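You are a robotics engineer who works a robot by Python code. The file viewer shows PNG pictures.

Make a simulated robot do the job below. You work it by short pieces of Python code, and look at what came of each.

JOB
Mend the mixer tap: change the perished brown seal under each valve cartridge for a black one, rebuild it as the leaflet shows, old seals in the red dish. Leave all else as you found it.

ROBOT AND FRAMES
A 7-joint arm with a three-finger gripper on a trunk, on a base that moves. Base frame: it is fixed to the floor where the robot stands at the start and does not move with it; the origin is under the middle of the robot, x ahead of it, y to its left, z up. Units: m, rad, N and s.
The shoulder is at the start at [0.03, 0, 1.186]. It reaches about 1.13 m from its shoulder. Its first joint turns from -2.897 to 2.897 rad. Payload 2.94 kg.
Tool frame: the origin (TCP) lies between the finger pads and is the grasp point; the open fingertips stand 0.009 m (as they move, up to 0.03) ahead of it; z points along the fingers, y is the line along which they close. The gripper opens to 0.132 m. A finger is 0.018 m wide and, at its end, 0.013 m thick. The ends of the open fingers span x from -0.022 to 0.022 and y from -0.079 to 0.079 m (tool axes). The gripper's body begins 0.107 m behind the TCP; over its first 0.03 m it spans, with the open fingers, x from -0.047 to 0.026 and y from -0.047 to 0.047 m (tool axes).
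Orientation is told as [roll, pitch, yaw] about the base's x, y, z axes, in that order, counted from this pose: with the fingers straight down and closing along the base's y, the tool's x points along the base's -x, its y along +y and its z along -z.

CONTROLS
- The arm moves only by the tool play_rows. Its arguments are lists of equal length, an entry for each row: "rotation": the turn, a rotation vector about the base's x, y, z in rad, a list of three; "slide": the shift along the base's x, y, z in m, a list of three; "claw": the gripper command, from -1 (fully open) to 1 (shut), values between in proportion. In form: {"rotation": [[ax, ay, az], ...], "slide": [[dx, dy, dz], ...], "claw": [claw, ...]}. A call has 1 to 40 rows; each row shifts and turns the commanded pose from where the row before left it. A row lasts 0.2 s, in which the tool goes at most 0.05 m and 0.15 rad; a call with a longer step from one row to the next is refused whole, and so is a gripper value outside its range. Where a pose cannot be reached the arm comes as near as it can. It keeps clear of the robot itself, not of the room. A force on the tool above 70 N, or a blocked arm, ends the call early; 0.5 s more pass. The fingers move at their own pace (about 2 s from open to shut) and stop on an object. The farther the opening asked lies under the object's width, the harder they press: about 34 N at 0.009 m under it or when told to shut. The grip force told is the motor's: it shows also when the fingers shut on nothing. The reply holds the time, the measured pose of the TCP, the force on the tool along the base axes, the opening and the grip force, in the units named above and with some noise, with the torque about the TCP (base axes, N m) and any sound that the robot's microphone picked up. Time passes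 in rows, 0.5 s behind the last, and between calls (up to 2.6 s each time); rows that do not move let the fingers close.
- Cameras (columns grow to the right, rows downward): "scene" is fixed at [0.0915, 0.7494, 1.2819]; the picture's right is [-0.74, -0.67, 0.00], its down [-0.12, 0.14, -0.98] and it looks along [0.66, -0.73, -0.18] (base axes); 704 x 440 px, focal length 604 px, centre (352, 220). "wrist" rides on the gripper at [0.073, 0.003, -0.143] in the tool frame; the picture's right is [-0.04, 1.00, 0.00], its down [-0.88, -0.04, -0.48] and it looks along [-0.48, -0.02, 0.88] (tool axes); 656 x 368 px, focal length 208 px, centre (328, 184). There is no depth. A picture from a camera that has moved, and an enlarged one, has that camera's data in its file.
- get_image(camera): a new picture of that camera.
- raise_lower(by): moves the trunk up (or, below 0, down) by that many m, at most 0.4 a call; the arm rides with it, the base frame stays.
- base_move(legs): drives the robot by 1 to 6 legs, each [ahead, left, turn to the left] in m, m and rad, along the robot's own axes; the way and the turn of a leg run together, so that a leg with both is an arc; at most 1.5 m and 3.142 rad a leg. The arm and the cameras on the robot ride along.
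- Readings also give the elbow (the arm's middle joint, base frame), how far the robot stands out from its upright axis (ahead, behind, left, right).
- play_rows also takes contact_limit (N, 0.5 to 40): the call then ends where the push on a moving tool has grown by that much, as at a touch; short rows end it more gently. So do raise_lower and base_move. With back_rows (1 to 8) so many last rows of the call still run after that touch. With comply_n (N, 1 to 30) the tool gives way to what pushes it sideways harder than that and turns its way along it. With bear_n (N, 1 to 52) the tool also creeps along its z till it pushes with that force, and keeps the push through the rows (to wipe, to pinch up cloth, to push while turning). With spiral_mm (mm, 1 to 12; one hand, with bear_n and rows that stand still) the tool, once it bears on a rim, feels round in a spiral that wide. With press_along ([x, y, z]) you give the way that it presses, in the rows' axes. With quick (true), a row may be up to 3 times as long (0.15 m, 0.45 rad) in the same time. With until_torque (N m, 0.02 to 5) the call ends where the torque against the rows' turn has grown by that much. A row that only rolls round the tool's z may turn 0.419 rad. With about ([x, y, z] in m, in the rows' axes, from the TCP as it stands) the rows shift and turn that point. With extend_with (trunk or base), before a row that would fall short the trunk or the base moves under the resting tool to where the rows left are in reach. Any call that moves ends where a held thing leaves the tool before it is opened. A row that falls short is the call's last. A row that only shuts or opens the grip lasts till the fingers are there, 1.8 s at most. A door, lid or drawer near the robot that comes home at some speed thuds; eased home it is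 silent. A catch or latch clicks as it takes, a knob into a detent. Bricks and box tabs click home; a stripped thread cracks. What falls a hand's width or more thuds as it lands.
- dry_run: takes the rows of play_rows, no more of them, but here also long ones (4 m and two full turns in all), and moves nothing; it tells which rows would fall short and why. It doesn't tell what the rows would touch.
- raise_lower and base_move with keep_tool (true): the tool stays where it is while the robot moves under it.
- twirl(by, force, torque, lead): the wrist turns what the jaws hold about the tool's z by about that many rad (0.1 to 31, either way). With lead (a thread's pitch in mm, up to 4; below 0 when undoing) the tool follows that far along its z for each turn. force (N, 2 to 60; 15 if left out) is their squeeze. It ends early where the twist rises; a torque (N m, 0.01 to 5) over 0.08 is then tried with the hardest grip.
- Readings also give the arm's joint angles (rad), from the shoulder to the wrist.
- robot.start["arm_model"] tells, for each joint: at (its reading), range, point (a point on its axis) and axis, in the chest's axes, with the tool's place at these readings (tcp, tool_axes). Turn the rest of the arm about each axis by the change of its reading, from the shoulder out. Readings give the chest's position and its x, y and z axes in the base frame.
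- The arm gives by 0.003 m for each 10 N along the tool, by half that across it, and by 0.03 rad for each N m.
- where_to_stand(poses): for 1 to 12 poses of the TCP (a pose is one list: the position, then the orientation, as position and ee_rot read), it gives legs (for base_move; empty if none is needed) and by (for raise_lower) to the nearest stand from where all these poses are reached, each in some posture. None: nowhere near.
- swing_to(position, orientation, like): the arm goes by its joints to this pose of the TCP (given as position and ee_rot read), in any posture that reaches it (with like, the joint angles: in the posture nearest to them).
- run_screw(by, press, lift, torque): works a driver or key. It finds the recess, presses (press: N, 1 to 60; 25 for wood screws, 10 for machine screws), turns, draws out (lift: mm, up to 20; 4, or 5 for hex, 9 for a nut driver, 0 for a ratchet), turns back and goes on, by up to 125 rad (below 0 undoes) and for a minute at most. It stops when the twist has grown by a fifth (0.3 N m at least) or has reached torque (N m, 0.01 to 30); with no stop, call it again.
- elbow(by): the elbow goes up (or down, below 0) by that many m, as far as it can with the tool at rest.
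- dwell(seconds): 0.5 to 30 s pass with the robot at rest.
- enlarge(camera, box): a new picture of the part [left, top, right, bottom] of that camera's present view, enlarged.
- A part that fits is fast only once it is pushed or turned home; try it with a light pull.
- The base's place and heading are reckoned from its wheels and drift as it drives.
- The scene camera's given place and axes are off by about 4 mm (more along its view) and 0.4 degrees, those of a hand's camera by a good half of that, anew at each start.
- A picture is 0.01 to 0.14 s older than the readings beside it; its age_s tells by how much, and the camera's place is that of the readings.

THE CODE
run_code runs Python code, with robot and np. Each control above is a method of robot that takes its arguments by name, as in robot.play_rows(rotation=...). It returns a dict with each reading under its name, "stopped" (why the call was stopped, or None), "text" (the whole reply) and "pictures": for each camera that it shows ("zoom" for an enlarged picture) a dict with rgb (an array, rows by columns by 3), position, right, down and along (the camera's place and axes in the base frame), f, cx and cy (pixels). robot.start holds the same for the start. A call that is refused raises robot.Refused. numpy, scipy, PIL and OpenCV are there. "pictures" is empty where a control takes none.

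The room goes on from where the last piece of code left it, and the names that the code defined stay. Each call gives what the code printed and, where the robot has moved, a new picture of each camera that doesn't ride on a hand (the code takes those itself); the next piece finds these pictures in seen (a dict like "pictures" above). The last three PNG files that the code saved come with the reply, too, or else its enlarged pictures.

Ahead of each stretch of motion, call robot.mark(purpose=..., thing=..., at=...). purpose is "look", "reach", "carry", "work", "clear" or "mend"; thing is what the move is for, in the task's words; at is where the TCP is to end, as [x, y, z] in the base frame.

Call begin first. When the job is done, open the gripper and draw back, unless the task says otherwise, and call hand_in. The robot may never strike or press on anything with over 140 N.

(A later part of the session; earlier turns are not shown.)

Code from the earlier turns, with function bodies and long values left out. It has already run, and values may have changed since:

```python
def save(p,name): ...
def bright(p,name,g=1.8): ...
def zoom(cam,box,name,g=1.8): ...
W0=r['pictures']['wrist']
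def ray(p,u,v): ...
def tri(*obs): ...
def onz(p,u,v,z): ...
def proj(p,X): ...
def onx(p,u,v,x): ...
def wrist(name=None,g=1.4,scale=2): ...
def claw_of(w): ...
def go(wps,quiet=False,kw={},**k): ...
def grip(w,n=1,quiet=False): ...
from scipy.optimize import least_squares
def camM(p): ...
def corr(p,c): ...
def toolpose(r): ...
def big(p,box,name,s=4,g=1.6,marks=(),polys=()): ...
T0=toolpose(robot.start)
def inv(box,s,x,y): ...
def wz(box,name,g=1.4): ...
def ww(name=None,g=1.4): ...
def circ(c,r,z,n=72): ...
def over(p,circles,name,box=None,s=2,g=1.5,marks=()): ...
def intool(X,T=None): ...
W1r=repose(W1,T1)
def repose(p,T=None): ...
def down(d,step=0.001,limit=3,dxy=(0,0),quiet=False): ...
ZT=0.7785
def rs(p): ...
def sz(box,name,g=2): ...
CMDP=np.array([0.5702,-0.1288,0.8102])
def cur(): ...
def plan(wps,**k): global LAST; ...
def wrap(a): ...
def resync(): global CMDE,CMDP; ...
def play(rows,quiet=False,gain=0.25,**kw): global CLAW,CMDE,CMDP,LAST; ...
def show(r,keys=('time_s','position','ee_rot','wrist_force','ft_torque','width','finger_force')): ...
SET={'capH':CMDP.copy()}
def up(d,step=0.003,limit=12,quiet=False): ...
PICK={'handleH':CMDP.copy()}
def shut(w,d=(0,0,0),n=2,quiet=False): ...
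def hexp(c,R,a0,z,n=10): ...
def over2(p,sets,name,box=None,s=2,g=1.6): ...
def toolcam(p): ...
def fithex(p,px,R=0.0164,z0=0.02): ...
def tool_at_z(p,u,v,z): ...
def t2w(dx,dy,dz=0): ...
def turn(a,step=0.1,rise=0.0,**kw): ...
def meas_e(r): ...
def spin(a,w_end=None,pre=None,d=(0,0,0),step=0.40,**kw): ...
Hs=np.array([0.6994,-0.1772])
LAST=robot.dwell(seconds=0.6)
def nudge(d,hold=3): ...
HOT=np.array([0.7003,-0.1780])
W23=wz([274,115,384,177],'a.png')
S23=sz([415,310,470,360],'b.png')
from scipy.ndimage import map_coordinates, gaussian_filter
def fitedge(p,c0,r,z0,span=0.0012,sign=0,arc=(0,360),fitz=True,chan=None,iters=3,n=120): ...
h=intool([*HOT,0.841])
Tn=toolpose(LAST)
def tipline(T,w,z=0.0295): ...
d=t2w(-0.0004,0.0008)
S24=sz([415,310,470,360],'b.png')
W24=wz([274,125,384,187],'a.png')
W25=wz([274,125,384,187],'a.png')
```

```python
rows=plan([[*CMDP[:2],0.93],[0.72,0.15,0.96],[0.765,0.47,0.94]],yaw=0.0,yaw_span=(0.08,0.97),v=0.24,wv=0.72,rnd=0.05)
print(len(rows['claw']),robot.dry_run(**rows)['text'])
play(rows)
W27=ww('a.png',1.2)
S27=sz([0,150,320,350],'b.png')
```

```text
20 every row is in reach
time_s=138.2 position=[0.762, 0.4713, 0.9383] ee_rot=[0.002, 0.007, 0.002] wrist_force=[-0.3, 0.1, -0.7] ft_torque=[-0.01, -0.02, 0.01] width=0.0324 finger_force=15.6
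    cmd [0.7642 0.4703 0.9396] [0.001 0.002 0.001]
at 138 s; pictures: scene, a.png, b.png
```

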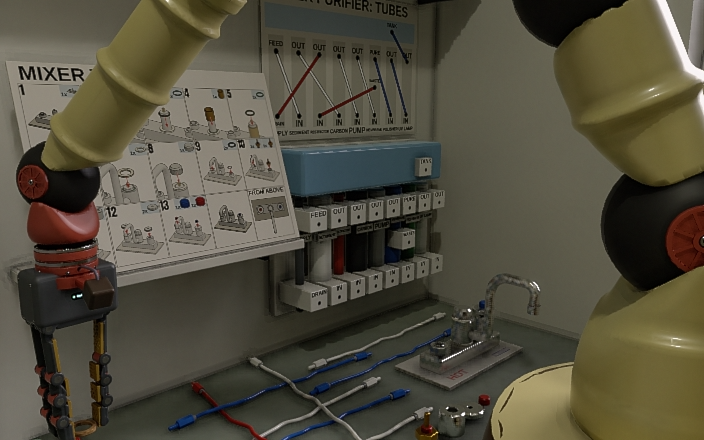

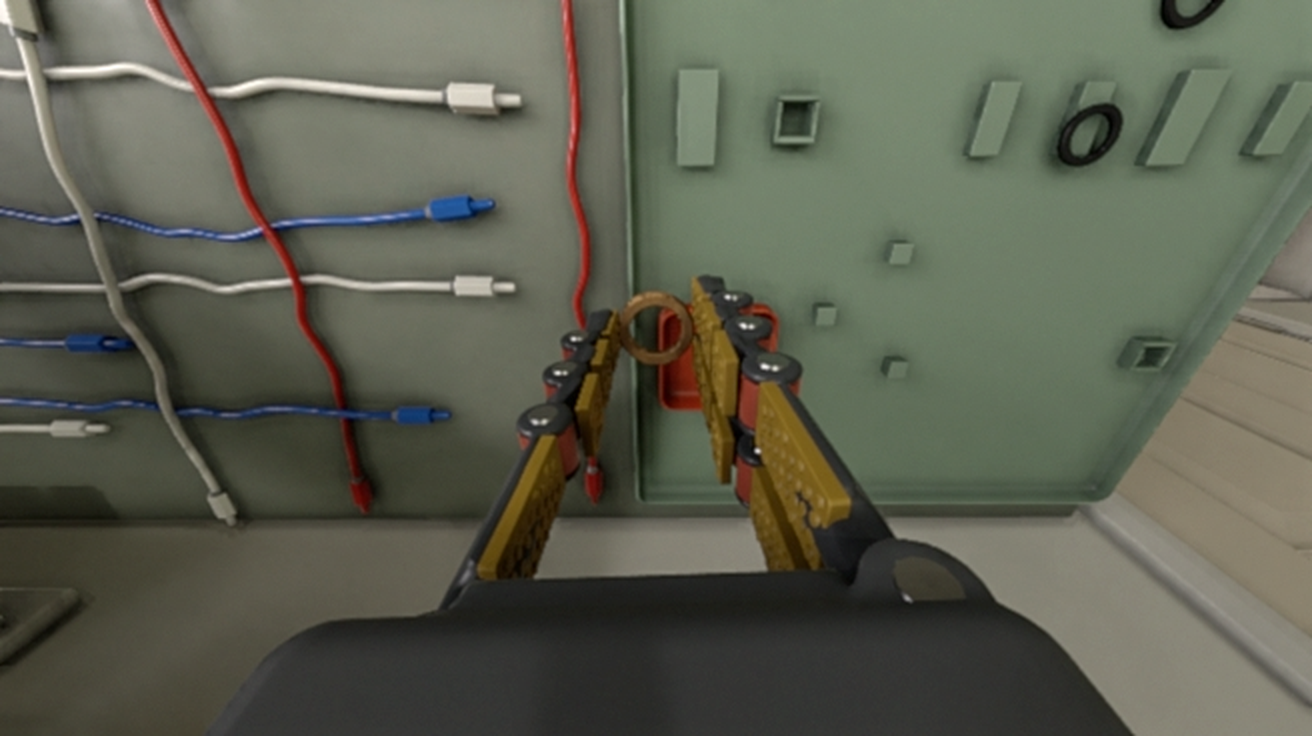

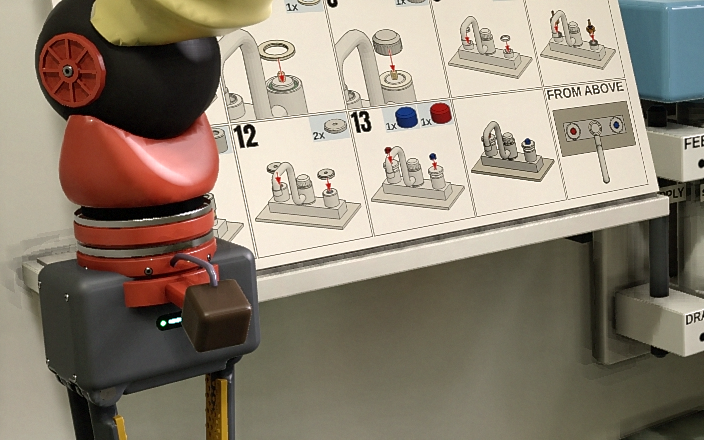

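```python
D27=wz([315,140,425,215],'a.png',1.3)
N27=wz([505,0,625,95],'b.png',1.3)
print('dish corners',[tri((W27,u/2,v/2),(repose(W0,T0),a,b)) for (u,v),(a,b) in (((659,409),(600,269)),((779,305),(651,254)))])
for z in (0.80,0.805): print(z,[onz(W27,u/2,v/2,z) for u,v in ((659,409),(659,307),(780,305))])
print('seal A',tri((W27,545,67),(W1r,636,201)))
print('rib top corner',tri((W27,1021/2,82/2),(W1r,1257/2,371/2)))
print('seal B',onz(W27,596,1,0.798))
print('wall',onz(W27,330,259,ZT))
```

```text
dish corners [(array([0.872 , 0.4716, 0.7934]), [0.0088, 0.0088]), (array([0.7957, 0.5574, 0.7987]), [0.0022, 0.0022])]
0.8 [array([0.8778, 0.4692, 0.8   ]), array([0.791 , 0.4725, 0.8   ]), array([0.7931, 0.5585, 0.8   ])]
0.805 [array([0.8745, 0.4693, 0.805 ]), array([0.7892, 0.4725, 0.805 ]), array([0.7912, 0.557 , 0.805 ])]
seal A (array([0.6941, 0.7413, 0.7892]), [0.0001, 0.0001])
rib top corner (array([0.6645, 0.6911, 0.787 ]), [0.001, 0.001])
seal B [0.6345 0.7597 0.798 ]
wall [1.0255 0.4648 0.7785]
at 138 s; pictures: a.png, b.png
```

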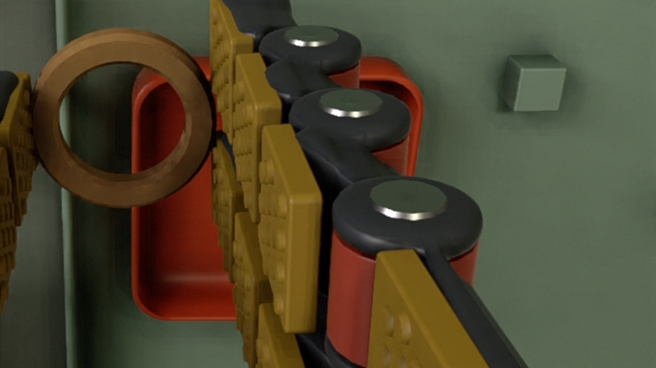

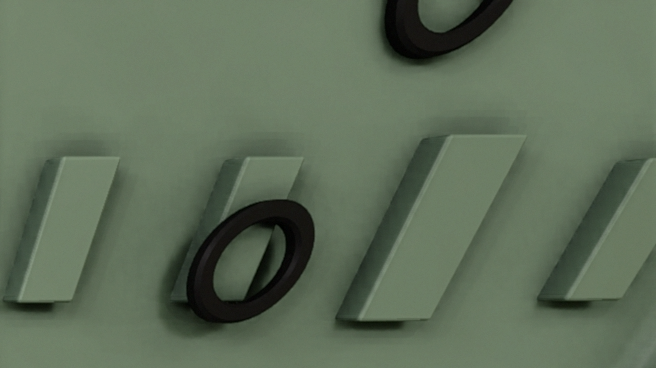

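```python
go([[0.83,0.514,0.885],[0.83,0.514,0.842]],yaw=0.0,v=0.15,rnd=0.03)
W28=wz([258,105,398,215],'a.png',1.3)
over2(W28,[[np.array([0.833+a,0.514+b,0.80]) for a,b in [(x,s*0.043) for x in np.linspace(-0.043,0.043,20) for s in (-1,1)]+[(s*0.043,x) for x in np.linspace(-0.043,0.043,20) for s in (-1,1)]]],'a.png',box=(100,0,560,368),s=3,g=1.6)
W28f=ww('b.png',1.2)
```

```text
time_s=140.1 position=[0.8284, 0.5144, 0.8423] ee_rot=[0.001, 0.007, 0.002] wrist_force=[0.3, 1.1, -0.2] ft_torque=[-0.04, 0.04, 0.02] width=0.0324 finger_force=16.1
    cmd [0.8296 0.5141 0.8421] [0.    0.002 0.001]
at 140 s; pictures: scene, a.png, b.png
```

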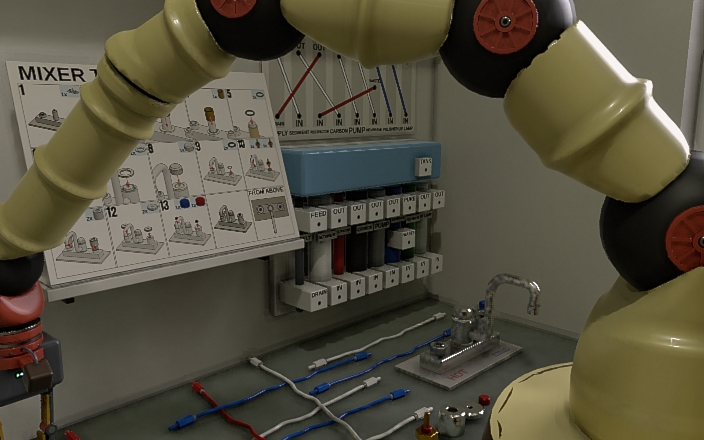

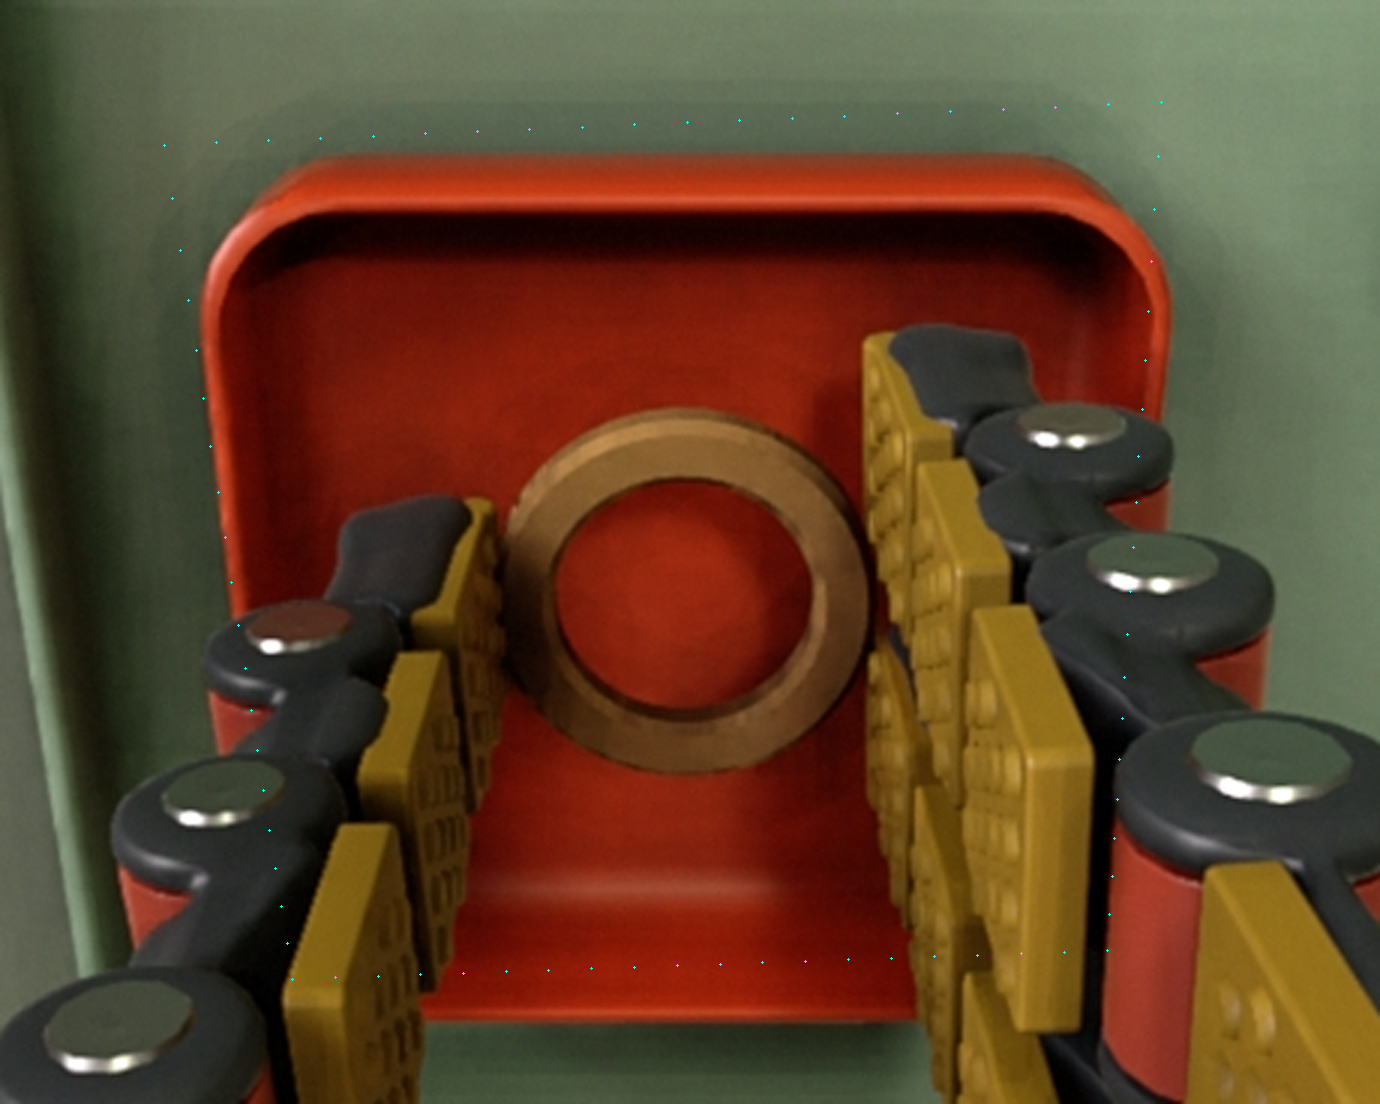

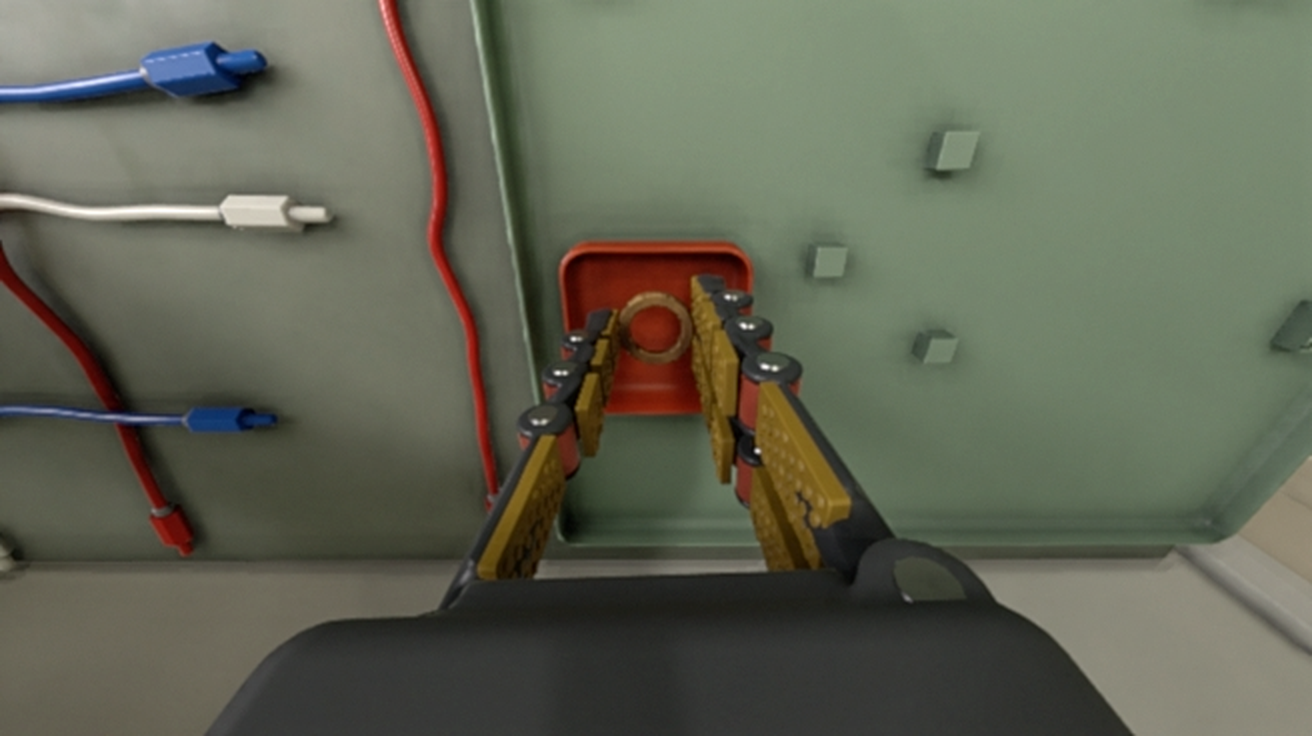

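```python
def xz(o1,o2):
    (a,da),(b,db)=ray(*o1),ray(*o2); A=np.array([[da[0],-db[0]],[da[2],-db[2]]]); t=np.linalg.solve(A,(b-a)[[0,2]]); return (a+da*t[0]).round(4),(b+db*t[1]).round(4)
print('far rim',xz((W28,100+500/3,1018/3),(D27,190,319)))
print('near rim',xz((W28,100+900/3,203/3),(D27,365,68)))
for z in (0.803,0.808): print(z,onz(W28,100+207/3,320/3,z),onz(W28,100+1163/3,320/3,z))
print('post top',tri((W28f,830/2,261/2),(W27,826/2,315/2)),tri((W28f,958/2,149/2),(W27,902/2,253/2)))
```

```text
far rim (array([0.153 , 0.6361, 1.8799]), array([0.153 , 0.4307, 1.8799]))
near rim (array([0.8023, 0.5367, 0.7785]), array([0.8023, 0.546 , 0.7785]))
0.803 [0.8046 0.4731 0.803 ] [0.8081 0.5577 0.803 ]
0.808 [0.8033 0.4743 0.808 ] [0.8067 0.5566 0.808 ]
post top (array([0.8094, 0.6003, 0.7815]), [0.0002, 0.0002]) (array([0.7625, 0.6429, 0.7897]), [0.0003, 0.0003])
at 140 s; pictures: none, as the robot has not moved
```

```python
for z in (0.79,0.795,0.80,0.805,0.81):
    a,b=onz(D27,132,110,z),onz(D27,424,105,z); c,d=onz(W28,167.3,105,z),onz(W28,490,105,z)
    print(z,np.linalg.norm(a-b).round(4),np.linalg.norm(c-d).round(4),((a+b)/2)[:2],((c+d)/2)[:2],'near',onz(W28,330,67,z)[0],'far',onz(W28,300,340,z)[0])
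```

```text
0.79 0.0895 0.0917 [0.80975 0.51745] [0.8094 0.5154] near 0.7988 far 0.8893
0.795 0.0879 0.0894 [0.8077  0.51675] [0.80805 0.51545] near 0.7977 far 0.8859
0.8 0.0864 0.0871 [0.80565 0.516  ] [0.8067 0.5155] near 0.7966 far 0.8825
0.805 0.0849 0.0847 [0.8036  0.51525] [0.80535 0.5155 ] near 0.7956 far 0.8791
0.81 0.0834 0.0824 [0.80155 0.5145 ] [0.804   0.51555] near 0.7945 far 0.8757
at 140 s; pictures: none, as the robot has not moved
```

```python
go([[0.834,0.5153,0.824]],yaw=0.0,v=0.06,quiet=True)
down(0.018,step=0.0012,limit=2.5)
SET['dish']=CMDP.copy()
W29=wz([258,105,398,215],'a.png',1.3)
```

```text
time_s=142.9 position=[0.8345, 0.5154, 0.8187] ee_rot=[-0.001, -0.004, 0.003] wrist_force=[1.1, 1.0, -0.4] ft_torque=[-0.01, 0.03, -0.03] width=0.0324 finger_force=16.1
    ["stopped in row 8: the force on the tool changed by as much as was asked; the commanded pose now lies on the row's line, as far along as the tool got"]
    cmd [0.834  0.5155 0.8187] [-0.001 -0.001  0.001]
at 143 s; pictures: scene, a.png
```

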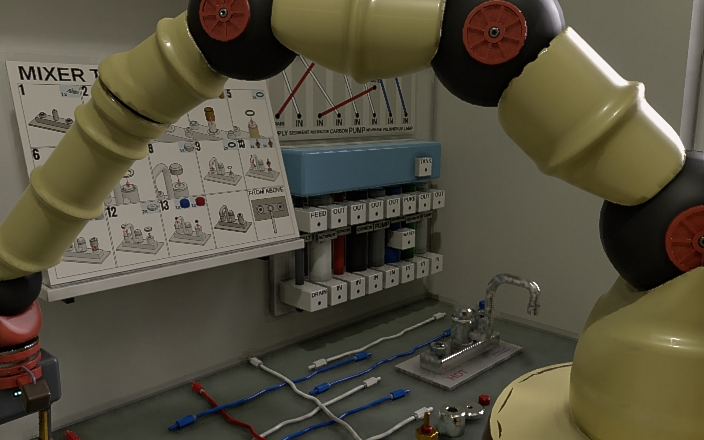

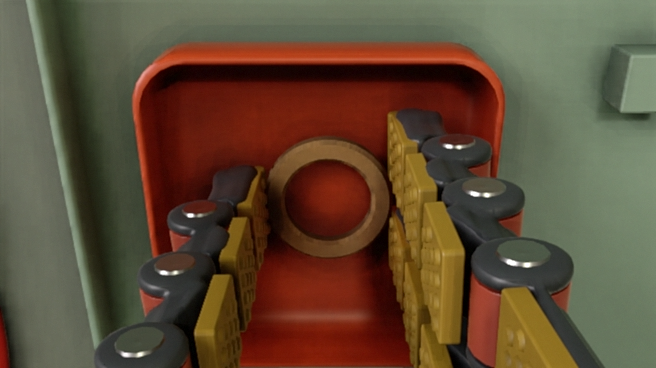

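```python
robot.mark(purpose='clear',thing='brown seal in the red dish',at=[*CMDP[:2],0.86])
grip(0.039,quiet=True)
robot.mark(purpose='reach',thing='black seal',at=[0.694,0.738,0.825])
rows=plan([[*CMDP[:2],0.875],[0.694,0.738,0.885],[0.694,0.738,0.852]],yaw=0.0,w=0.048,w_span=(0.25,0.6),v=0.2,rnd=0.03)
print(robot.dry_run(**rows)['text']); play(rows)
W30f=ww('b.png',1.2)
W30=wz([274,105,384,167],'a.png',1.3)
big(W30,(100,0,560,368),'a.png',3,2.0)
```

```text
every row is in reach
time_s=146.8 position=[0.6933, 0.7379, 0.8512] ee_rot=[0.002, -0.001, 0.004] wrist_force=[-0.6, -0.7, 0.2] ft_torque=[0.01, -0.01, 0.02] width=0.0484 finger_force=0.1
    cmd [0.6938 0.738  0.8518] [ 0.001 -0.     0.001]
at 147 s; pictures: scene, b.png, a.png
```

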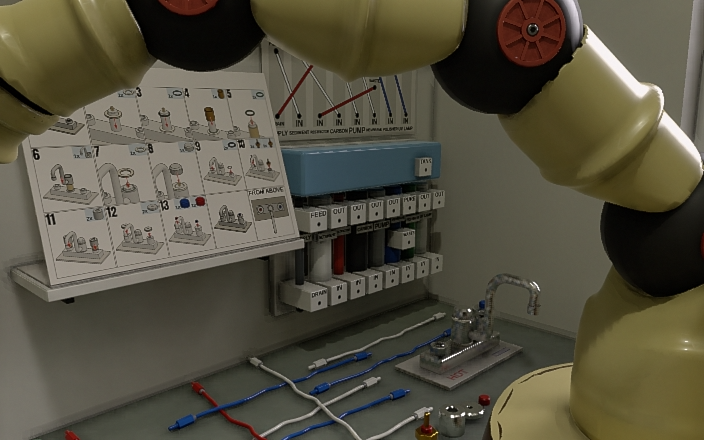

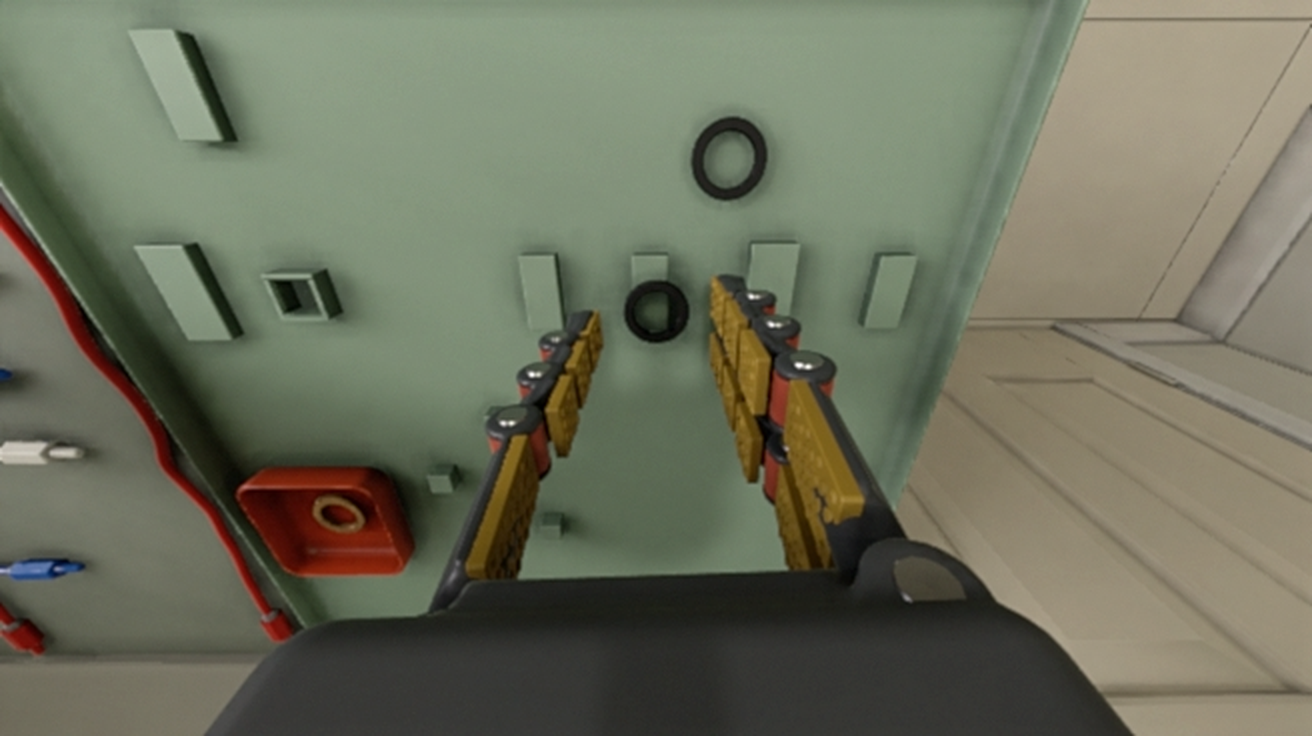

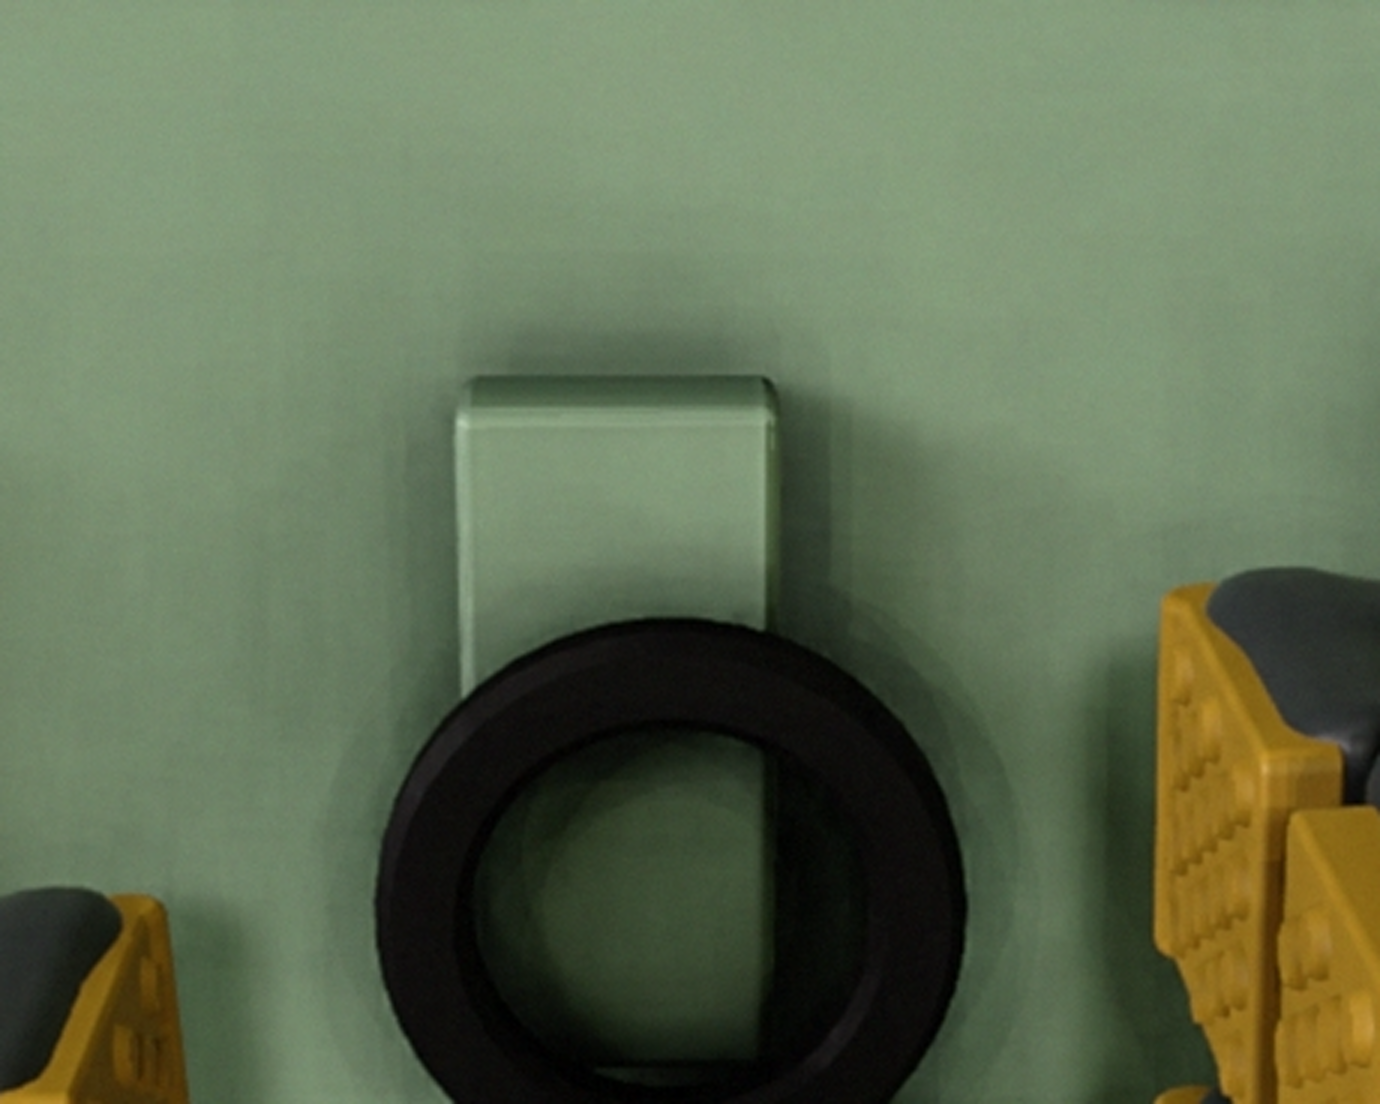

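```python
W31=wz([274,124,384,186],'a.png',1.3)
c=tool_at_z(W31,324,191,0.055); print(c)
print('outer',fitedge(W31,c[:2],0.0169,0.055,span=0.0015,sign=1,iters=4))
WB=wz([310,48,420,110],'b.png',1.3)
c=tool_at_z(WB,326,187,0.065); print(c)
rB=fitedge(WB,c[:2],0.0169,0.065,span=0.002,sign=1,iters=4); print('B',rB, LAST['position']+t2w(*rB[0]))
print('rib top',tri((W30,100+770/3,415/3),(N27,304,157)),'rib foot',tri((W30,100+470/3,377/3),(N27,226,160)))
big(W31,(180,50,470,330),'a.png',4,4.0); big(WB,(180,40,470,330),'b.png',4,4.0)
```

```text
[-0.0023  0.0002  0.055 ]
outer (array([-0.00179,  0.00017,  0.05282]), 120, 0.126)
[0.0651 0.0356 0.065 ]
B (array([0.06457, 0.03531, 0.06343]), 120, 0.059) [0.62865216 0.77307848 0.78777621]
rib top (array([0.6684, 0.7443, 0.7907]), [0.0009, 0.0009]) rib foot (array([0.6675, 0.7277, 0.783 ]), [0.0008, 0.0008])
at 147 s; pictures: a.png, b.png
```

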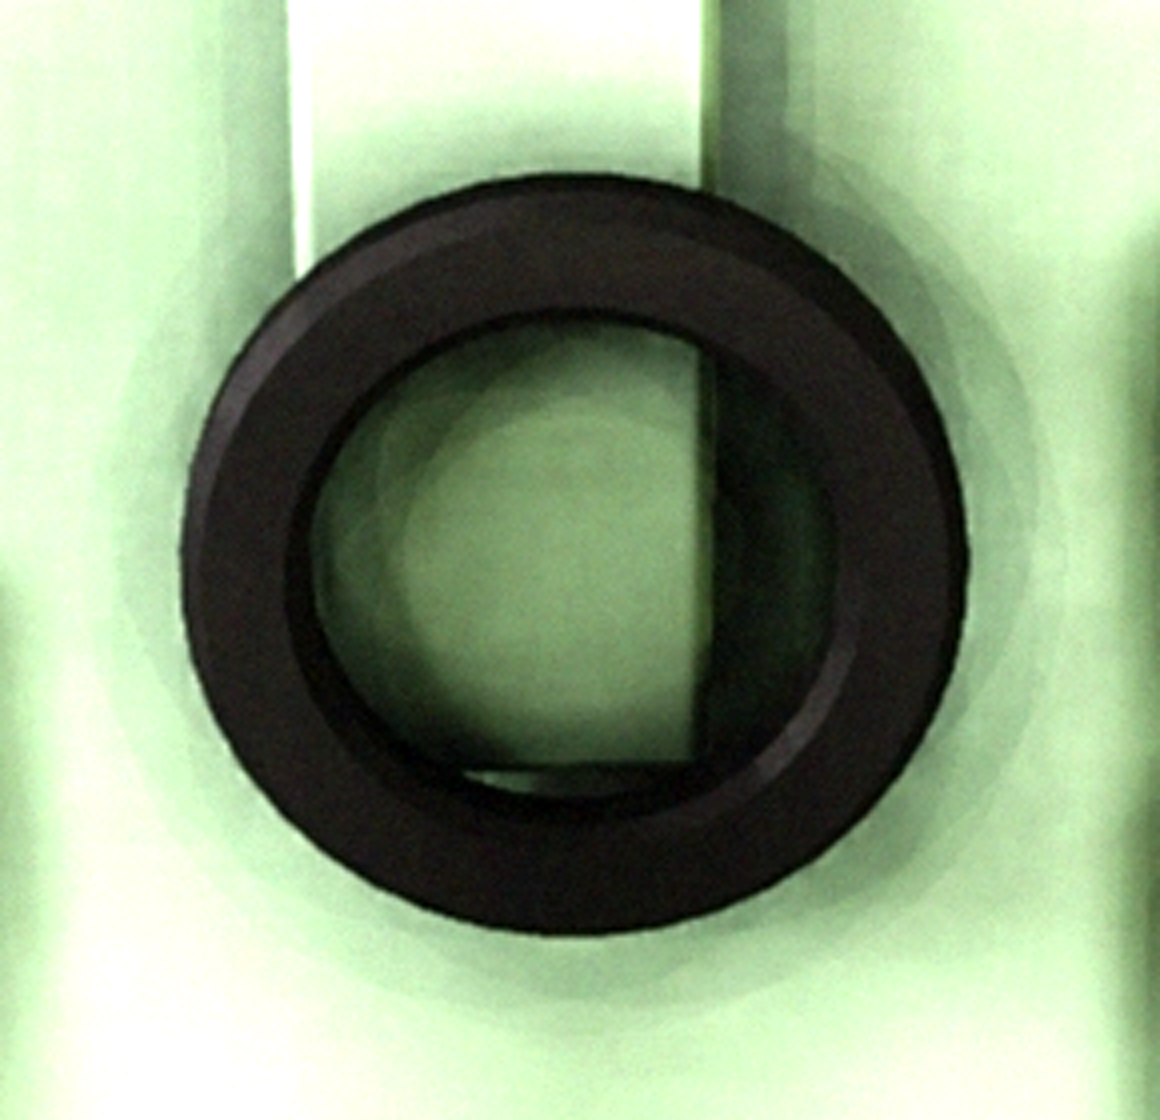

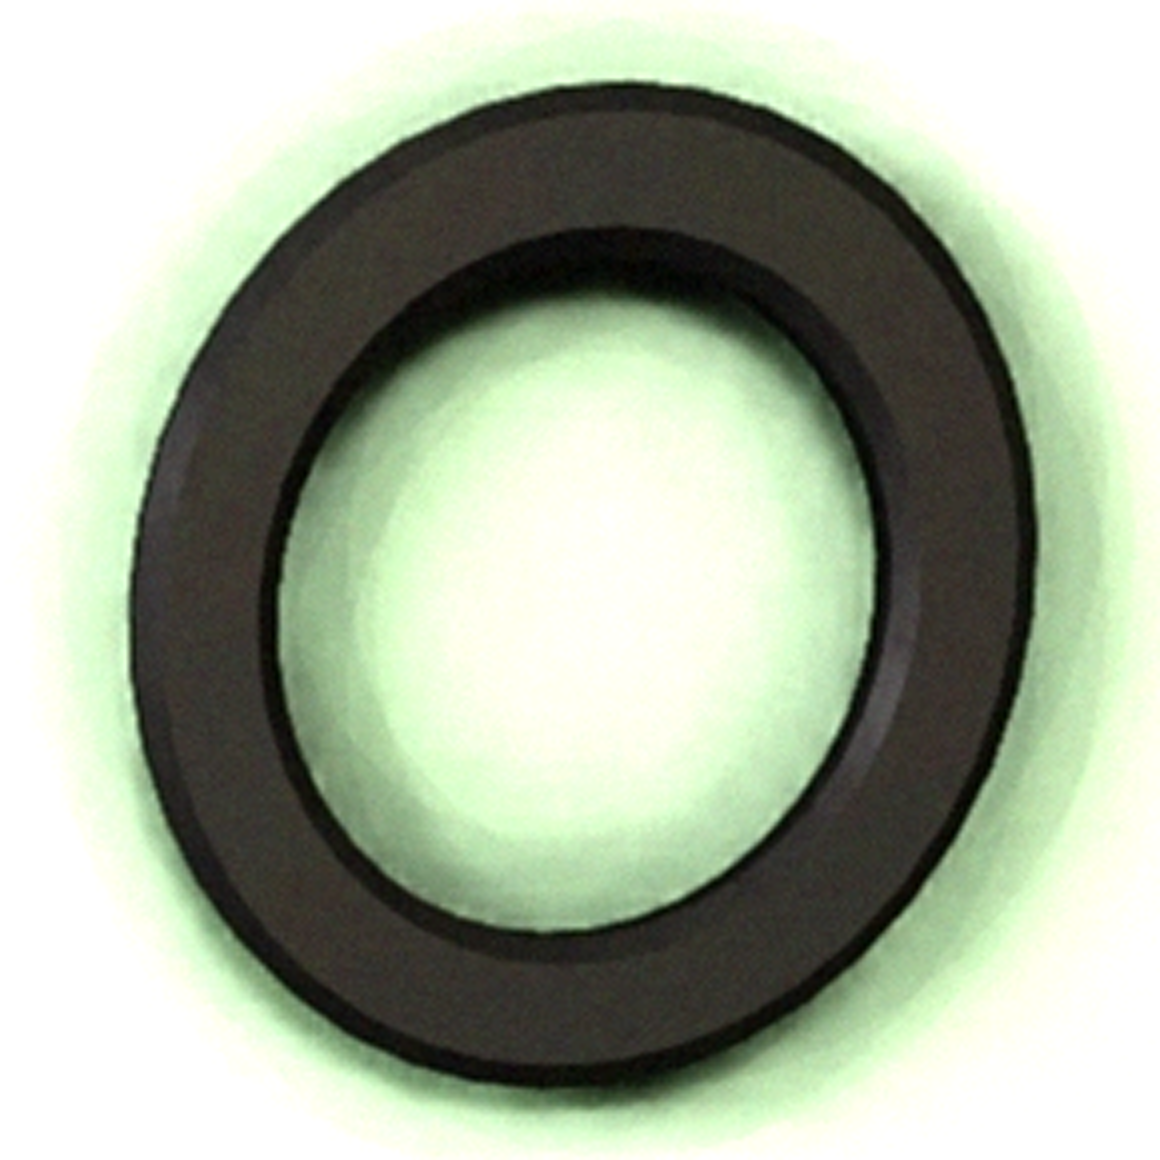

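```python
def edgepts(p,v,r,span,sign,arc=(0,360),chan=None,n=120,thr=0.35):
    q=toolcam(p); a=np.asarray(p['rgb']).astype(float); g=gaussian_filter(a.mean(2) if chan is None else chan(a),0.8); h,w_=g.shape; pts=[]
    arcs=arc if isinstance(arc,list) else [arc]
    for ar in arcs:
      for th in np.radians(np.linspace(ar[0],ar[1],max(4,int(n*(ar[1]-ar[0])/360)),endpoint=False)):
        rr=r+np.linspace(-span,span,61); U=np.array([proj(q,[v[0]+x*np.cos(th),v[1]+x*np.sin(th),v[2]]) for x in rr])
        if U[:,0].min()<2 or U[:,1].min()<2 or U[:,0].max()>w_-2 or U[:,1].max()>h-2: continue
        pr=map_coordinates(g,[U[:,1]-0.5,U[:,0]-0.5],order=1); gr=np.gradient(pr); sc=np.abs(gr) if sign==0 else gr*sign
        k=int(np.argmax(sc[1:-1]))+1
        if sc[k]>thr*0.6: pts.append(U[k])
    return pts
def fitring(p,v0,r=0.0169,hb=0.0016,sign=1,span=0.0016,arc=(0,360),chan=None,tilt=False):
    q=toolcam(p); v=np.array(list(v0)+[0,0],float)
    for it in range(3):
        pts=edgepts(p,v,r+0.0002,span if it==0 else 0.001,sign,arc,chan); RR=[ray(q,*u) for u in pts]
        def f(x):
            n=np.array([x[3],x[4],1.]) if tilt else np.array([0,0,1.]); n/=np.linalg.norm(n); out=[]
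            for o,d in RR:
                t=(((x[:3]-o)@n)+np.linspace(-hb,hb,5))/(d@n); P=o+np.outer(t,d)-x[:3]; P-=np.outer(P@n,n)
                out.append((np.linalg.norm(P,axis=1).min()-r)*1e3)
            return out+([x[3]*0.5,x[4]*0.5] if tilt else [x[3],x[4]])
        s=least_squares(f,v,loss='cauchy',f_scale=0.08,x_scale=[1e-3]*3+[0.02]*2); v=s.x
    return v.round(5),len(pts),float(np.median(np.abs(s.fun)).round(3))
print('A',fitring(W31,[-0.0018,0.0002,0.054]),fitring(W31,[-0.0018,0.0002,0.054],tilt=True))
rB=fitring(WB,[0.0646,0.0353,0.064]); print('B',rB,fitring(WB,[0.0646,0.0353,0.064],tilt=True)); SB=LAST['position']+t2w(*rB[0][:3]); print(SB)
gch=lambda a:a[...,1]
print('old in hand',fitring(W28,[0.0004,0.0004,0.027],sign=-1,chan=gch,arc=[(-60,60),(120,240)]), fitring(D27,[0.0004,0.0004,0.027],sign=0,arc=[(-60,60),(120,240)]))
print('old on seat',fitring(W24,[-0.0005,-0.001,0.0265],arc=(60,300)),fitring(W23,[-0.0005,0.0008,0.038],arc=(60,300)))
```

```text
A (array([-3.430e-03,  9.000e-05,  5.767e-02,  0.000e+00,  0.000e+00]), 120, 0.027) (array([-3.380e-03,  9.000e-05,  5.752e-02,  6.470e-03, -2.790e-03]), 120, 0.024)
B (array([0.06452, 0.0355 , 0.06571, 0.     , 0.     ]), 120, 0.024) (array([ 0.06452,  0.03551,  0.06561,  0.0005 , -0.01549]), 120, 0.024)
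[0.62870366 0.77327325 0.78549664]
old in hand (array([-0.00047, -0.0002 ,  0.02953,  0.     ,  0.     ]), 78, 0.116) (array([2.100e-04, 8.000e-05, 2.749e-02, 0.000e+00, 0.000e+00]), 80, 0.067)
old on seat (array([-0.00069, -0.00102,  0.02763,  0.     ,  0.     ]), 80, 0.048) (array([-0.00061,  0.00079,  0.03876,  0.     ,  0.     ]), 65, 0.028)
at 147 s; pictures: none, as the robot has not moved
```

```python
d=t2w(-0.0034,0.0001,0.0302)
go([CMDP+d],yaw=0.0,w=0.042,v=0.05)
W32=wz([274,125,384,187],'a.png',1.3)
rA=fitring(W32,[0,0,0.0275],span=0.0025); print(rA)
```

```text
time_s=149.1 position=[0.6953, 0.7376, 0.8223] ee_rot=[0.0, 0.001, -0.001] wrist_force=[-0.3, -0.1, 0.3] ft_torque=[0.03, 0.02, 0.02] width=0.0418 finger_force=0.1
    cmd [0.6968 0.738  0.8218] [-0.  0. -0.]
(array([-0.00089, -0.00028,  0.02836,  0.     ,  0.     ]), 115, 0.026)
at 149 s; pictures: scene, a.png
```

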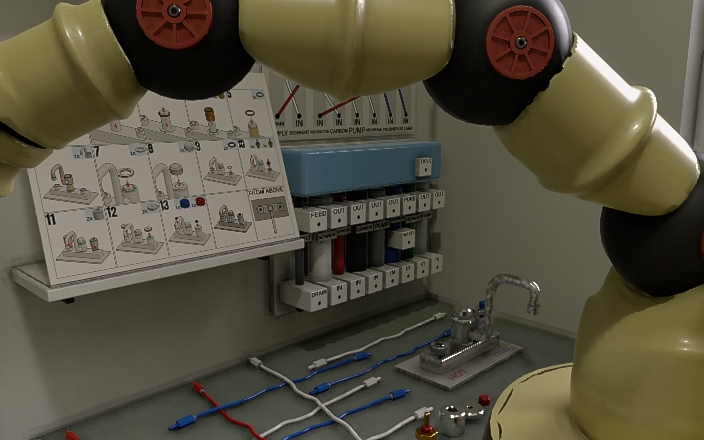

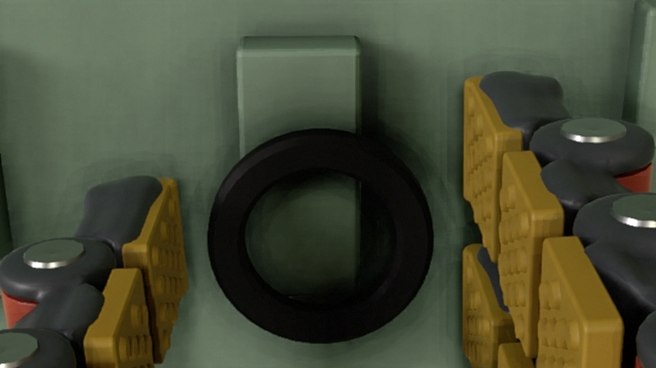

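```python
shut(0.027,t2w(-0.0005,-0.0001,0.0007))
W33=wz([274,125,384,187],'a.png',1.3)
rA=fitring(W33,[0,0,0.0275],span=0.002,arc=[(-70,70),(110,250)]); print(rA,fitring(W33,[0,0,0.0275],span=0.002,arc=[(-70,70),(110,250)],tilt=True))
```

```text
time_s=150.5 position=[0.696, 0.7386, 0.8202] ee_rot=[-0.002, 0.003, -0.001] wrist_force=[0.1, -0.8, 0.5] ft_torque=[-0.03, 0.01, -0.02] width=0.0323 finger_force=16.0
    ['mean force: [0.13, 0.26, 0.14]']
    cmd [0.6973 0.7379 0.8211] [-0.  0. -0.]
(array([0.00014, 0.00065, 0.02718, 0.     , 0.     ]), 86, 0.065) (array([-3.000e-05,  5.000e-04,  2.747e-02,  2.300e-04,  4.292e-02]), 87, 0.024)
at 151 s; pictures: scene, a.png
```

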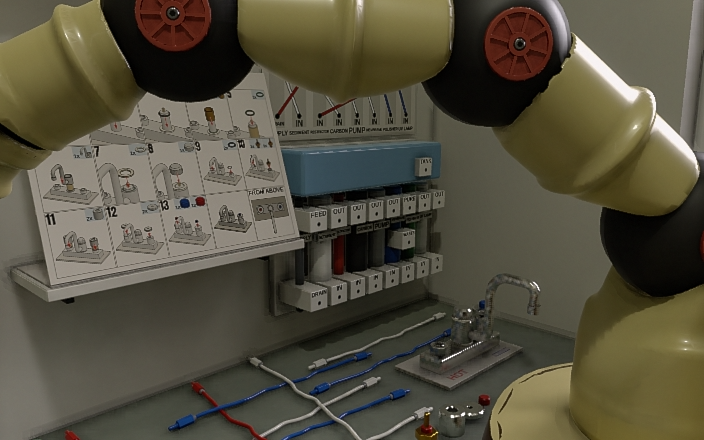

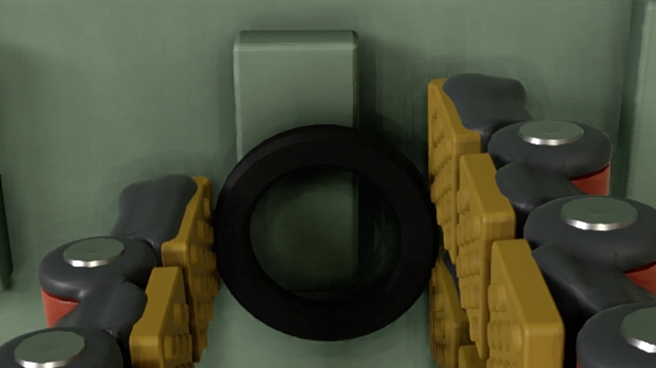

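```python
robot.mark(purpose='carry',thing='black seal to the hot seat',at=[*HOT,0.865])
rows=plan([[*CMDP[:2],0.92],[0.70,0.2,0.94],[*HOT,0.935],[*HOT,0.879]],yaw=2.15,yaw_span=(0.08,0.88),v=0.24,wv=0.72,rnd=0.045)
print(len(rows['claw']),robot.dry_run(**rows)['text']); play(rows)
W34=wz([274,120,384,182],'a.png',1.5)
S34=sz([415,310,470,360],'b.png')
big(W34,(150,40,500,368),'a.png',3,2.2)
```

```text
25 every row is in reach
time_s=156.6 position=[0.7018, -0.1769, 0.8771] ee_rot=[0.005, -0.002, 2.145] wrist_force=[-0.4, -0.3, 0.9] ft_torque=[-0.02, 0.02, -0.02] width=0.0323 finger_force=15.3
    cmd [ 0.7007 -0.1777  0.8785] [ 1.000e-03 -0.000e+00  2.149e+00]
at 157 s; pictures: scene, b.png, a.png
```

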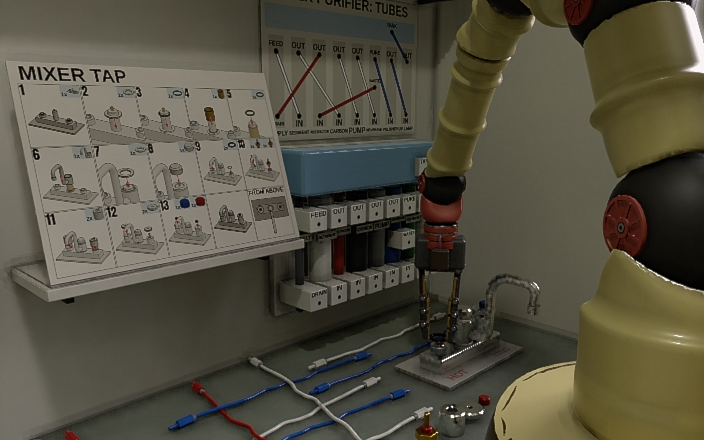

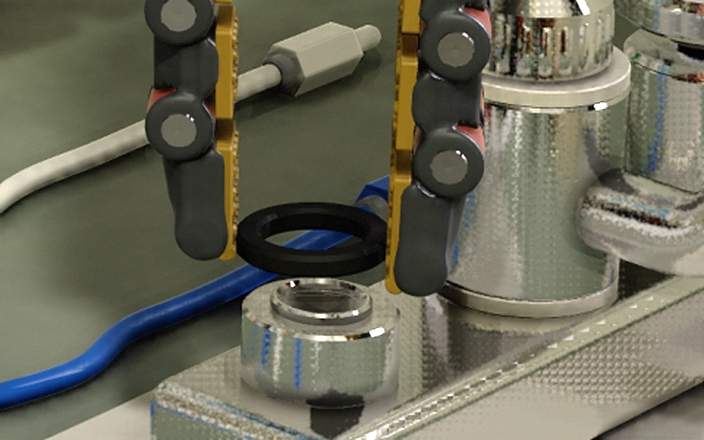

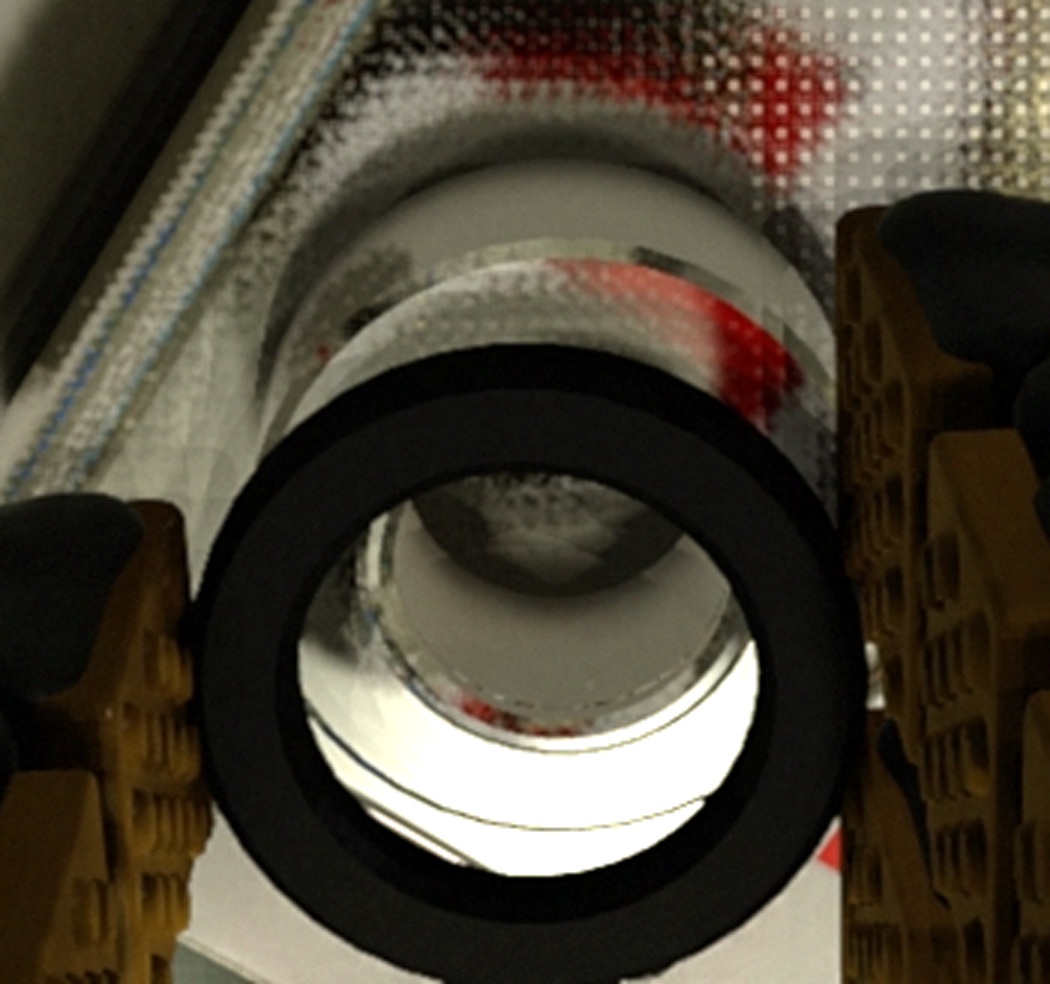

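```python
def fitpts(p,sets,v0):
    """sets: (points, radius, dz) sharing one axis; returns x,y,z of the first in the tool frame"""
    q=toolcam(p)
    def f(x):
        out=[]
        for pts,r,dz in sets:
            for u in pts:
                o,d=ray(q,*u); P=o+d*(x[2]+dz-o[2])/d[2]; out.append((np.hypot(P[0]-x[0],P[1]-x[1])-r)*1e3)
        return out
    s=least_squares(f,v0,x_scale=1e-3,loss='soft_l1',f_scale=0.15); return s.x.round(5),np.abs(s.fun).max().round(2)
def B(box,s,pts): return [(box[0]+x/s,box[1]+y/s) for x,y in pts]
lip=B((150,40),3,[(367,565),(378,635),(430,705),(490,742),(555,752),(640,735),(700,692),(745,632)])
top=B((150,40),3,[(555,258),(450,278),(385,314),(650,267),(720,300),(555,829),(440,811),(370,772),(310,715),(650,817),(703,798)])
print(fitpts(W34,[(lip,0.0104,0)],[0,0,0.04]))
for r in (0.0155,0.0158,0.016): print(r,fitpts(W34,[(top,r,0)],[0,0,0.042]))
ring=fitring(W34,[0,0.0005,0.0275],arc=[(-70,70),(110,250)]); print(ring, fitring(W34,[0,0.0005,0.0275],arc=[(-70,70),(110,250)],tilt=True))
print(intool([*HOT,0.8385]))
```

```text
(array([-0.00057,  0.00232,  0.04268]), np.float64(0.16))
0.0155 (array([0.00406, 0.00232, 0.03354]), np.float64(0.17))
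0.0158 (array([0.00273, 0.00231, 0.03695]), np.float64(0.17))
0.016 (array([0.00184, 0.0023 , 0.03923]), np.float64(0.18))
(array([-0.00017,  0.00059,  0.02779,  0.     ,  0.     ]), 78, 0.075) (array([-0.0002 ,  0.00052,  0.02783, -0.00252,  0.03638]), 78, 0.023)
[0.0002 0.0017 0.0386]
at 157 s; pictures: none, as the robot has not moved
```

```python
d=t2w(0.0007,0.0017,0.0085)
go([CMDP+d],yaw=2.15,v=0.025)
W35=wz([274,125,384,187],'a.png',1.5)
big(W35,(150,40,500,368),'a.png',3,2.2)
S35=sz([415,310,470,360],'b.png')
big(S35,(200,220,440,400),'b.png',4,2.4)
```

```text
time_s=157.5 position=[0.7012, -0.1803, 0.8711] ee_rot=[0.005, -0.002, 2.145] wrist_force=[0.5, -0.1, -0.7] ft_torque=[0.04, -0.02, -0.01] width=0.0323 finger_force=16.3
    cmd [ 0.7    -0.1795  0.8703] [ 1.000e-03 -0.000e+00  2.149e+00]
at 158 s; pictures: scene, a.png, b.png
```

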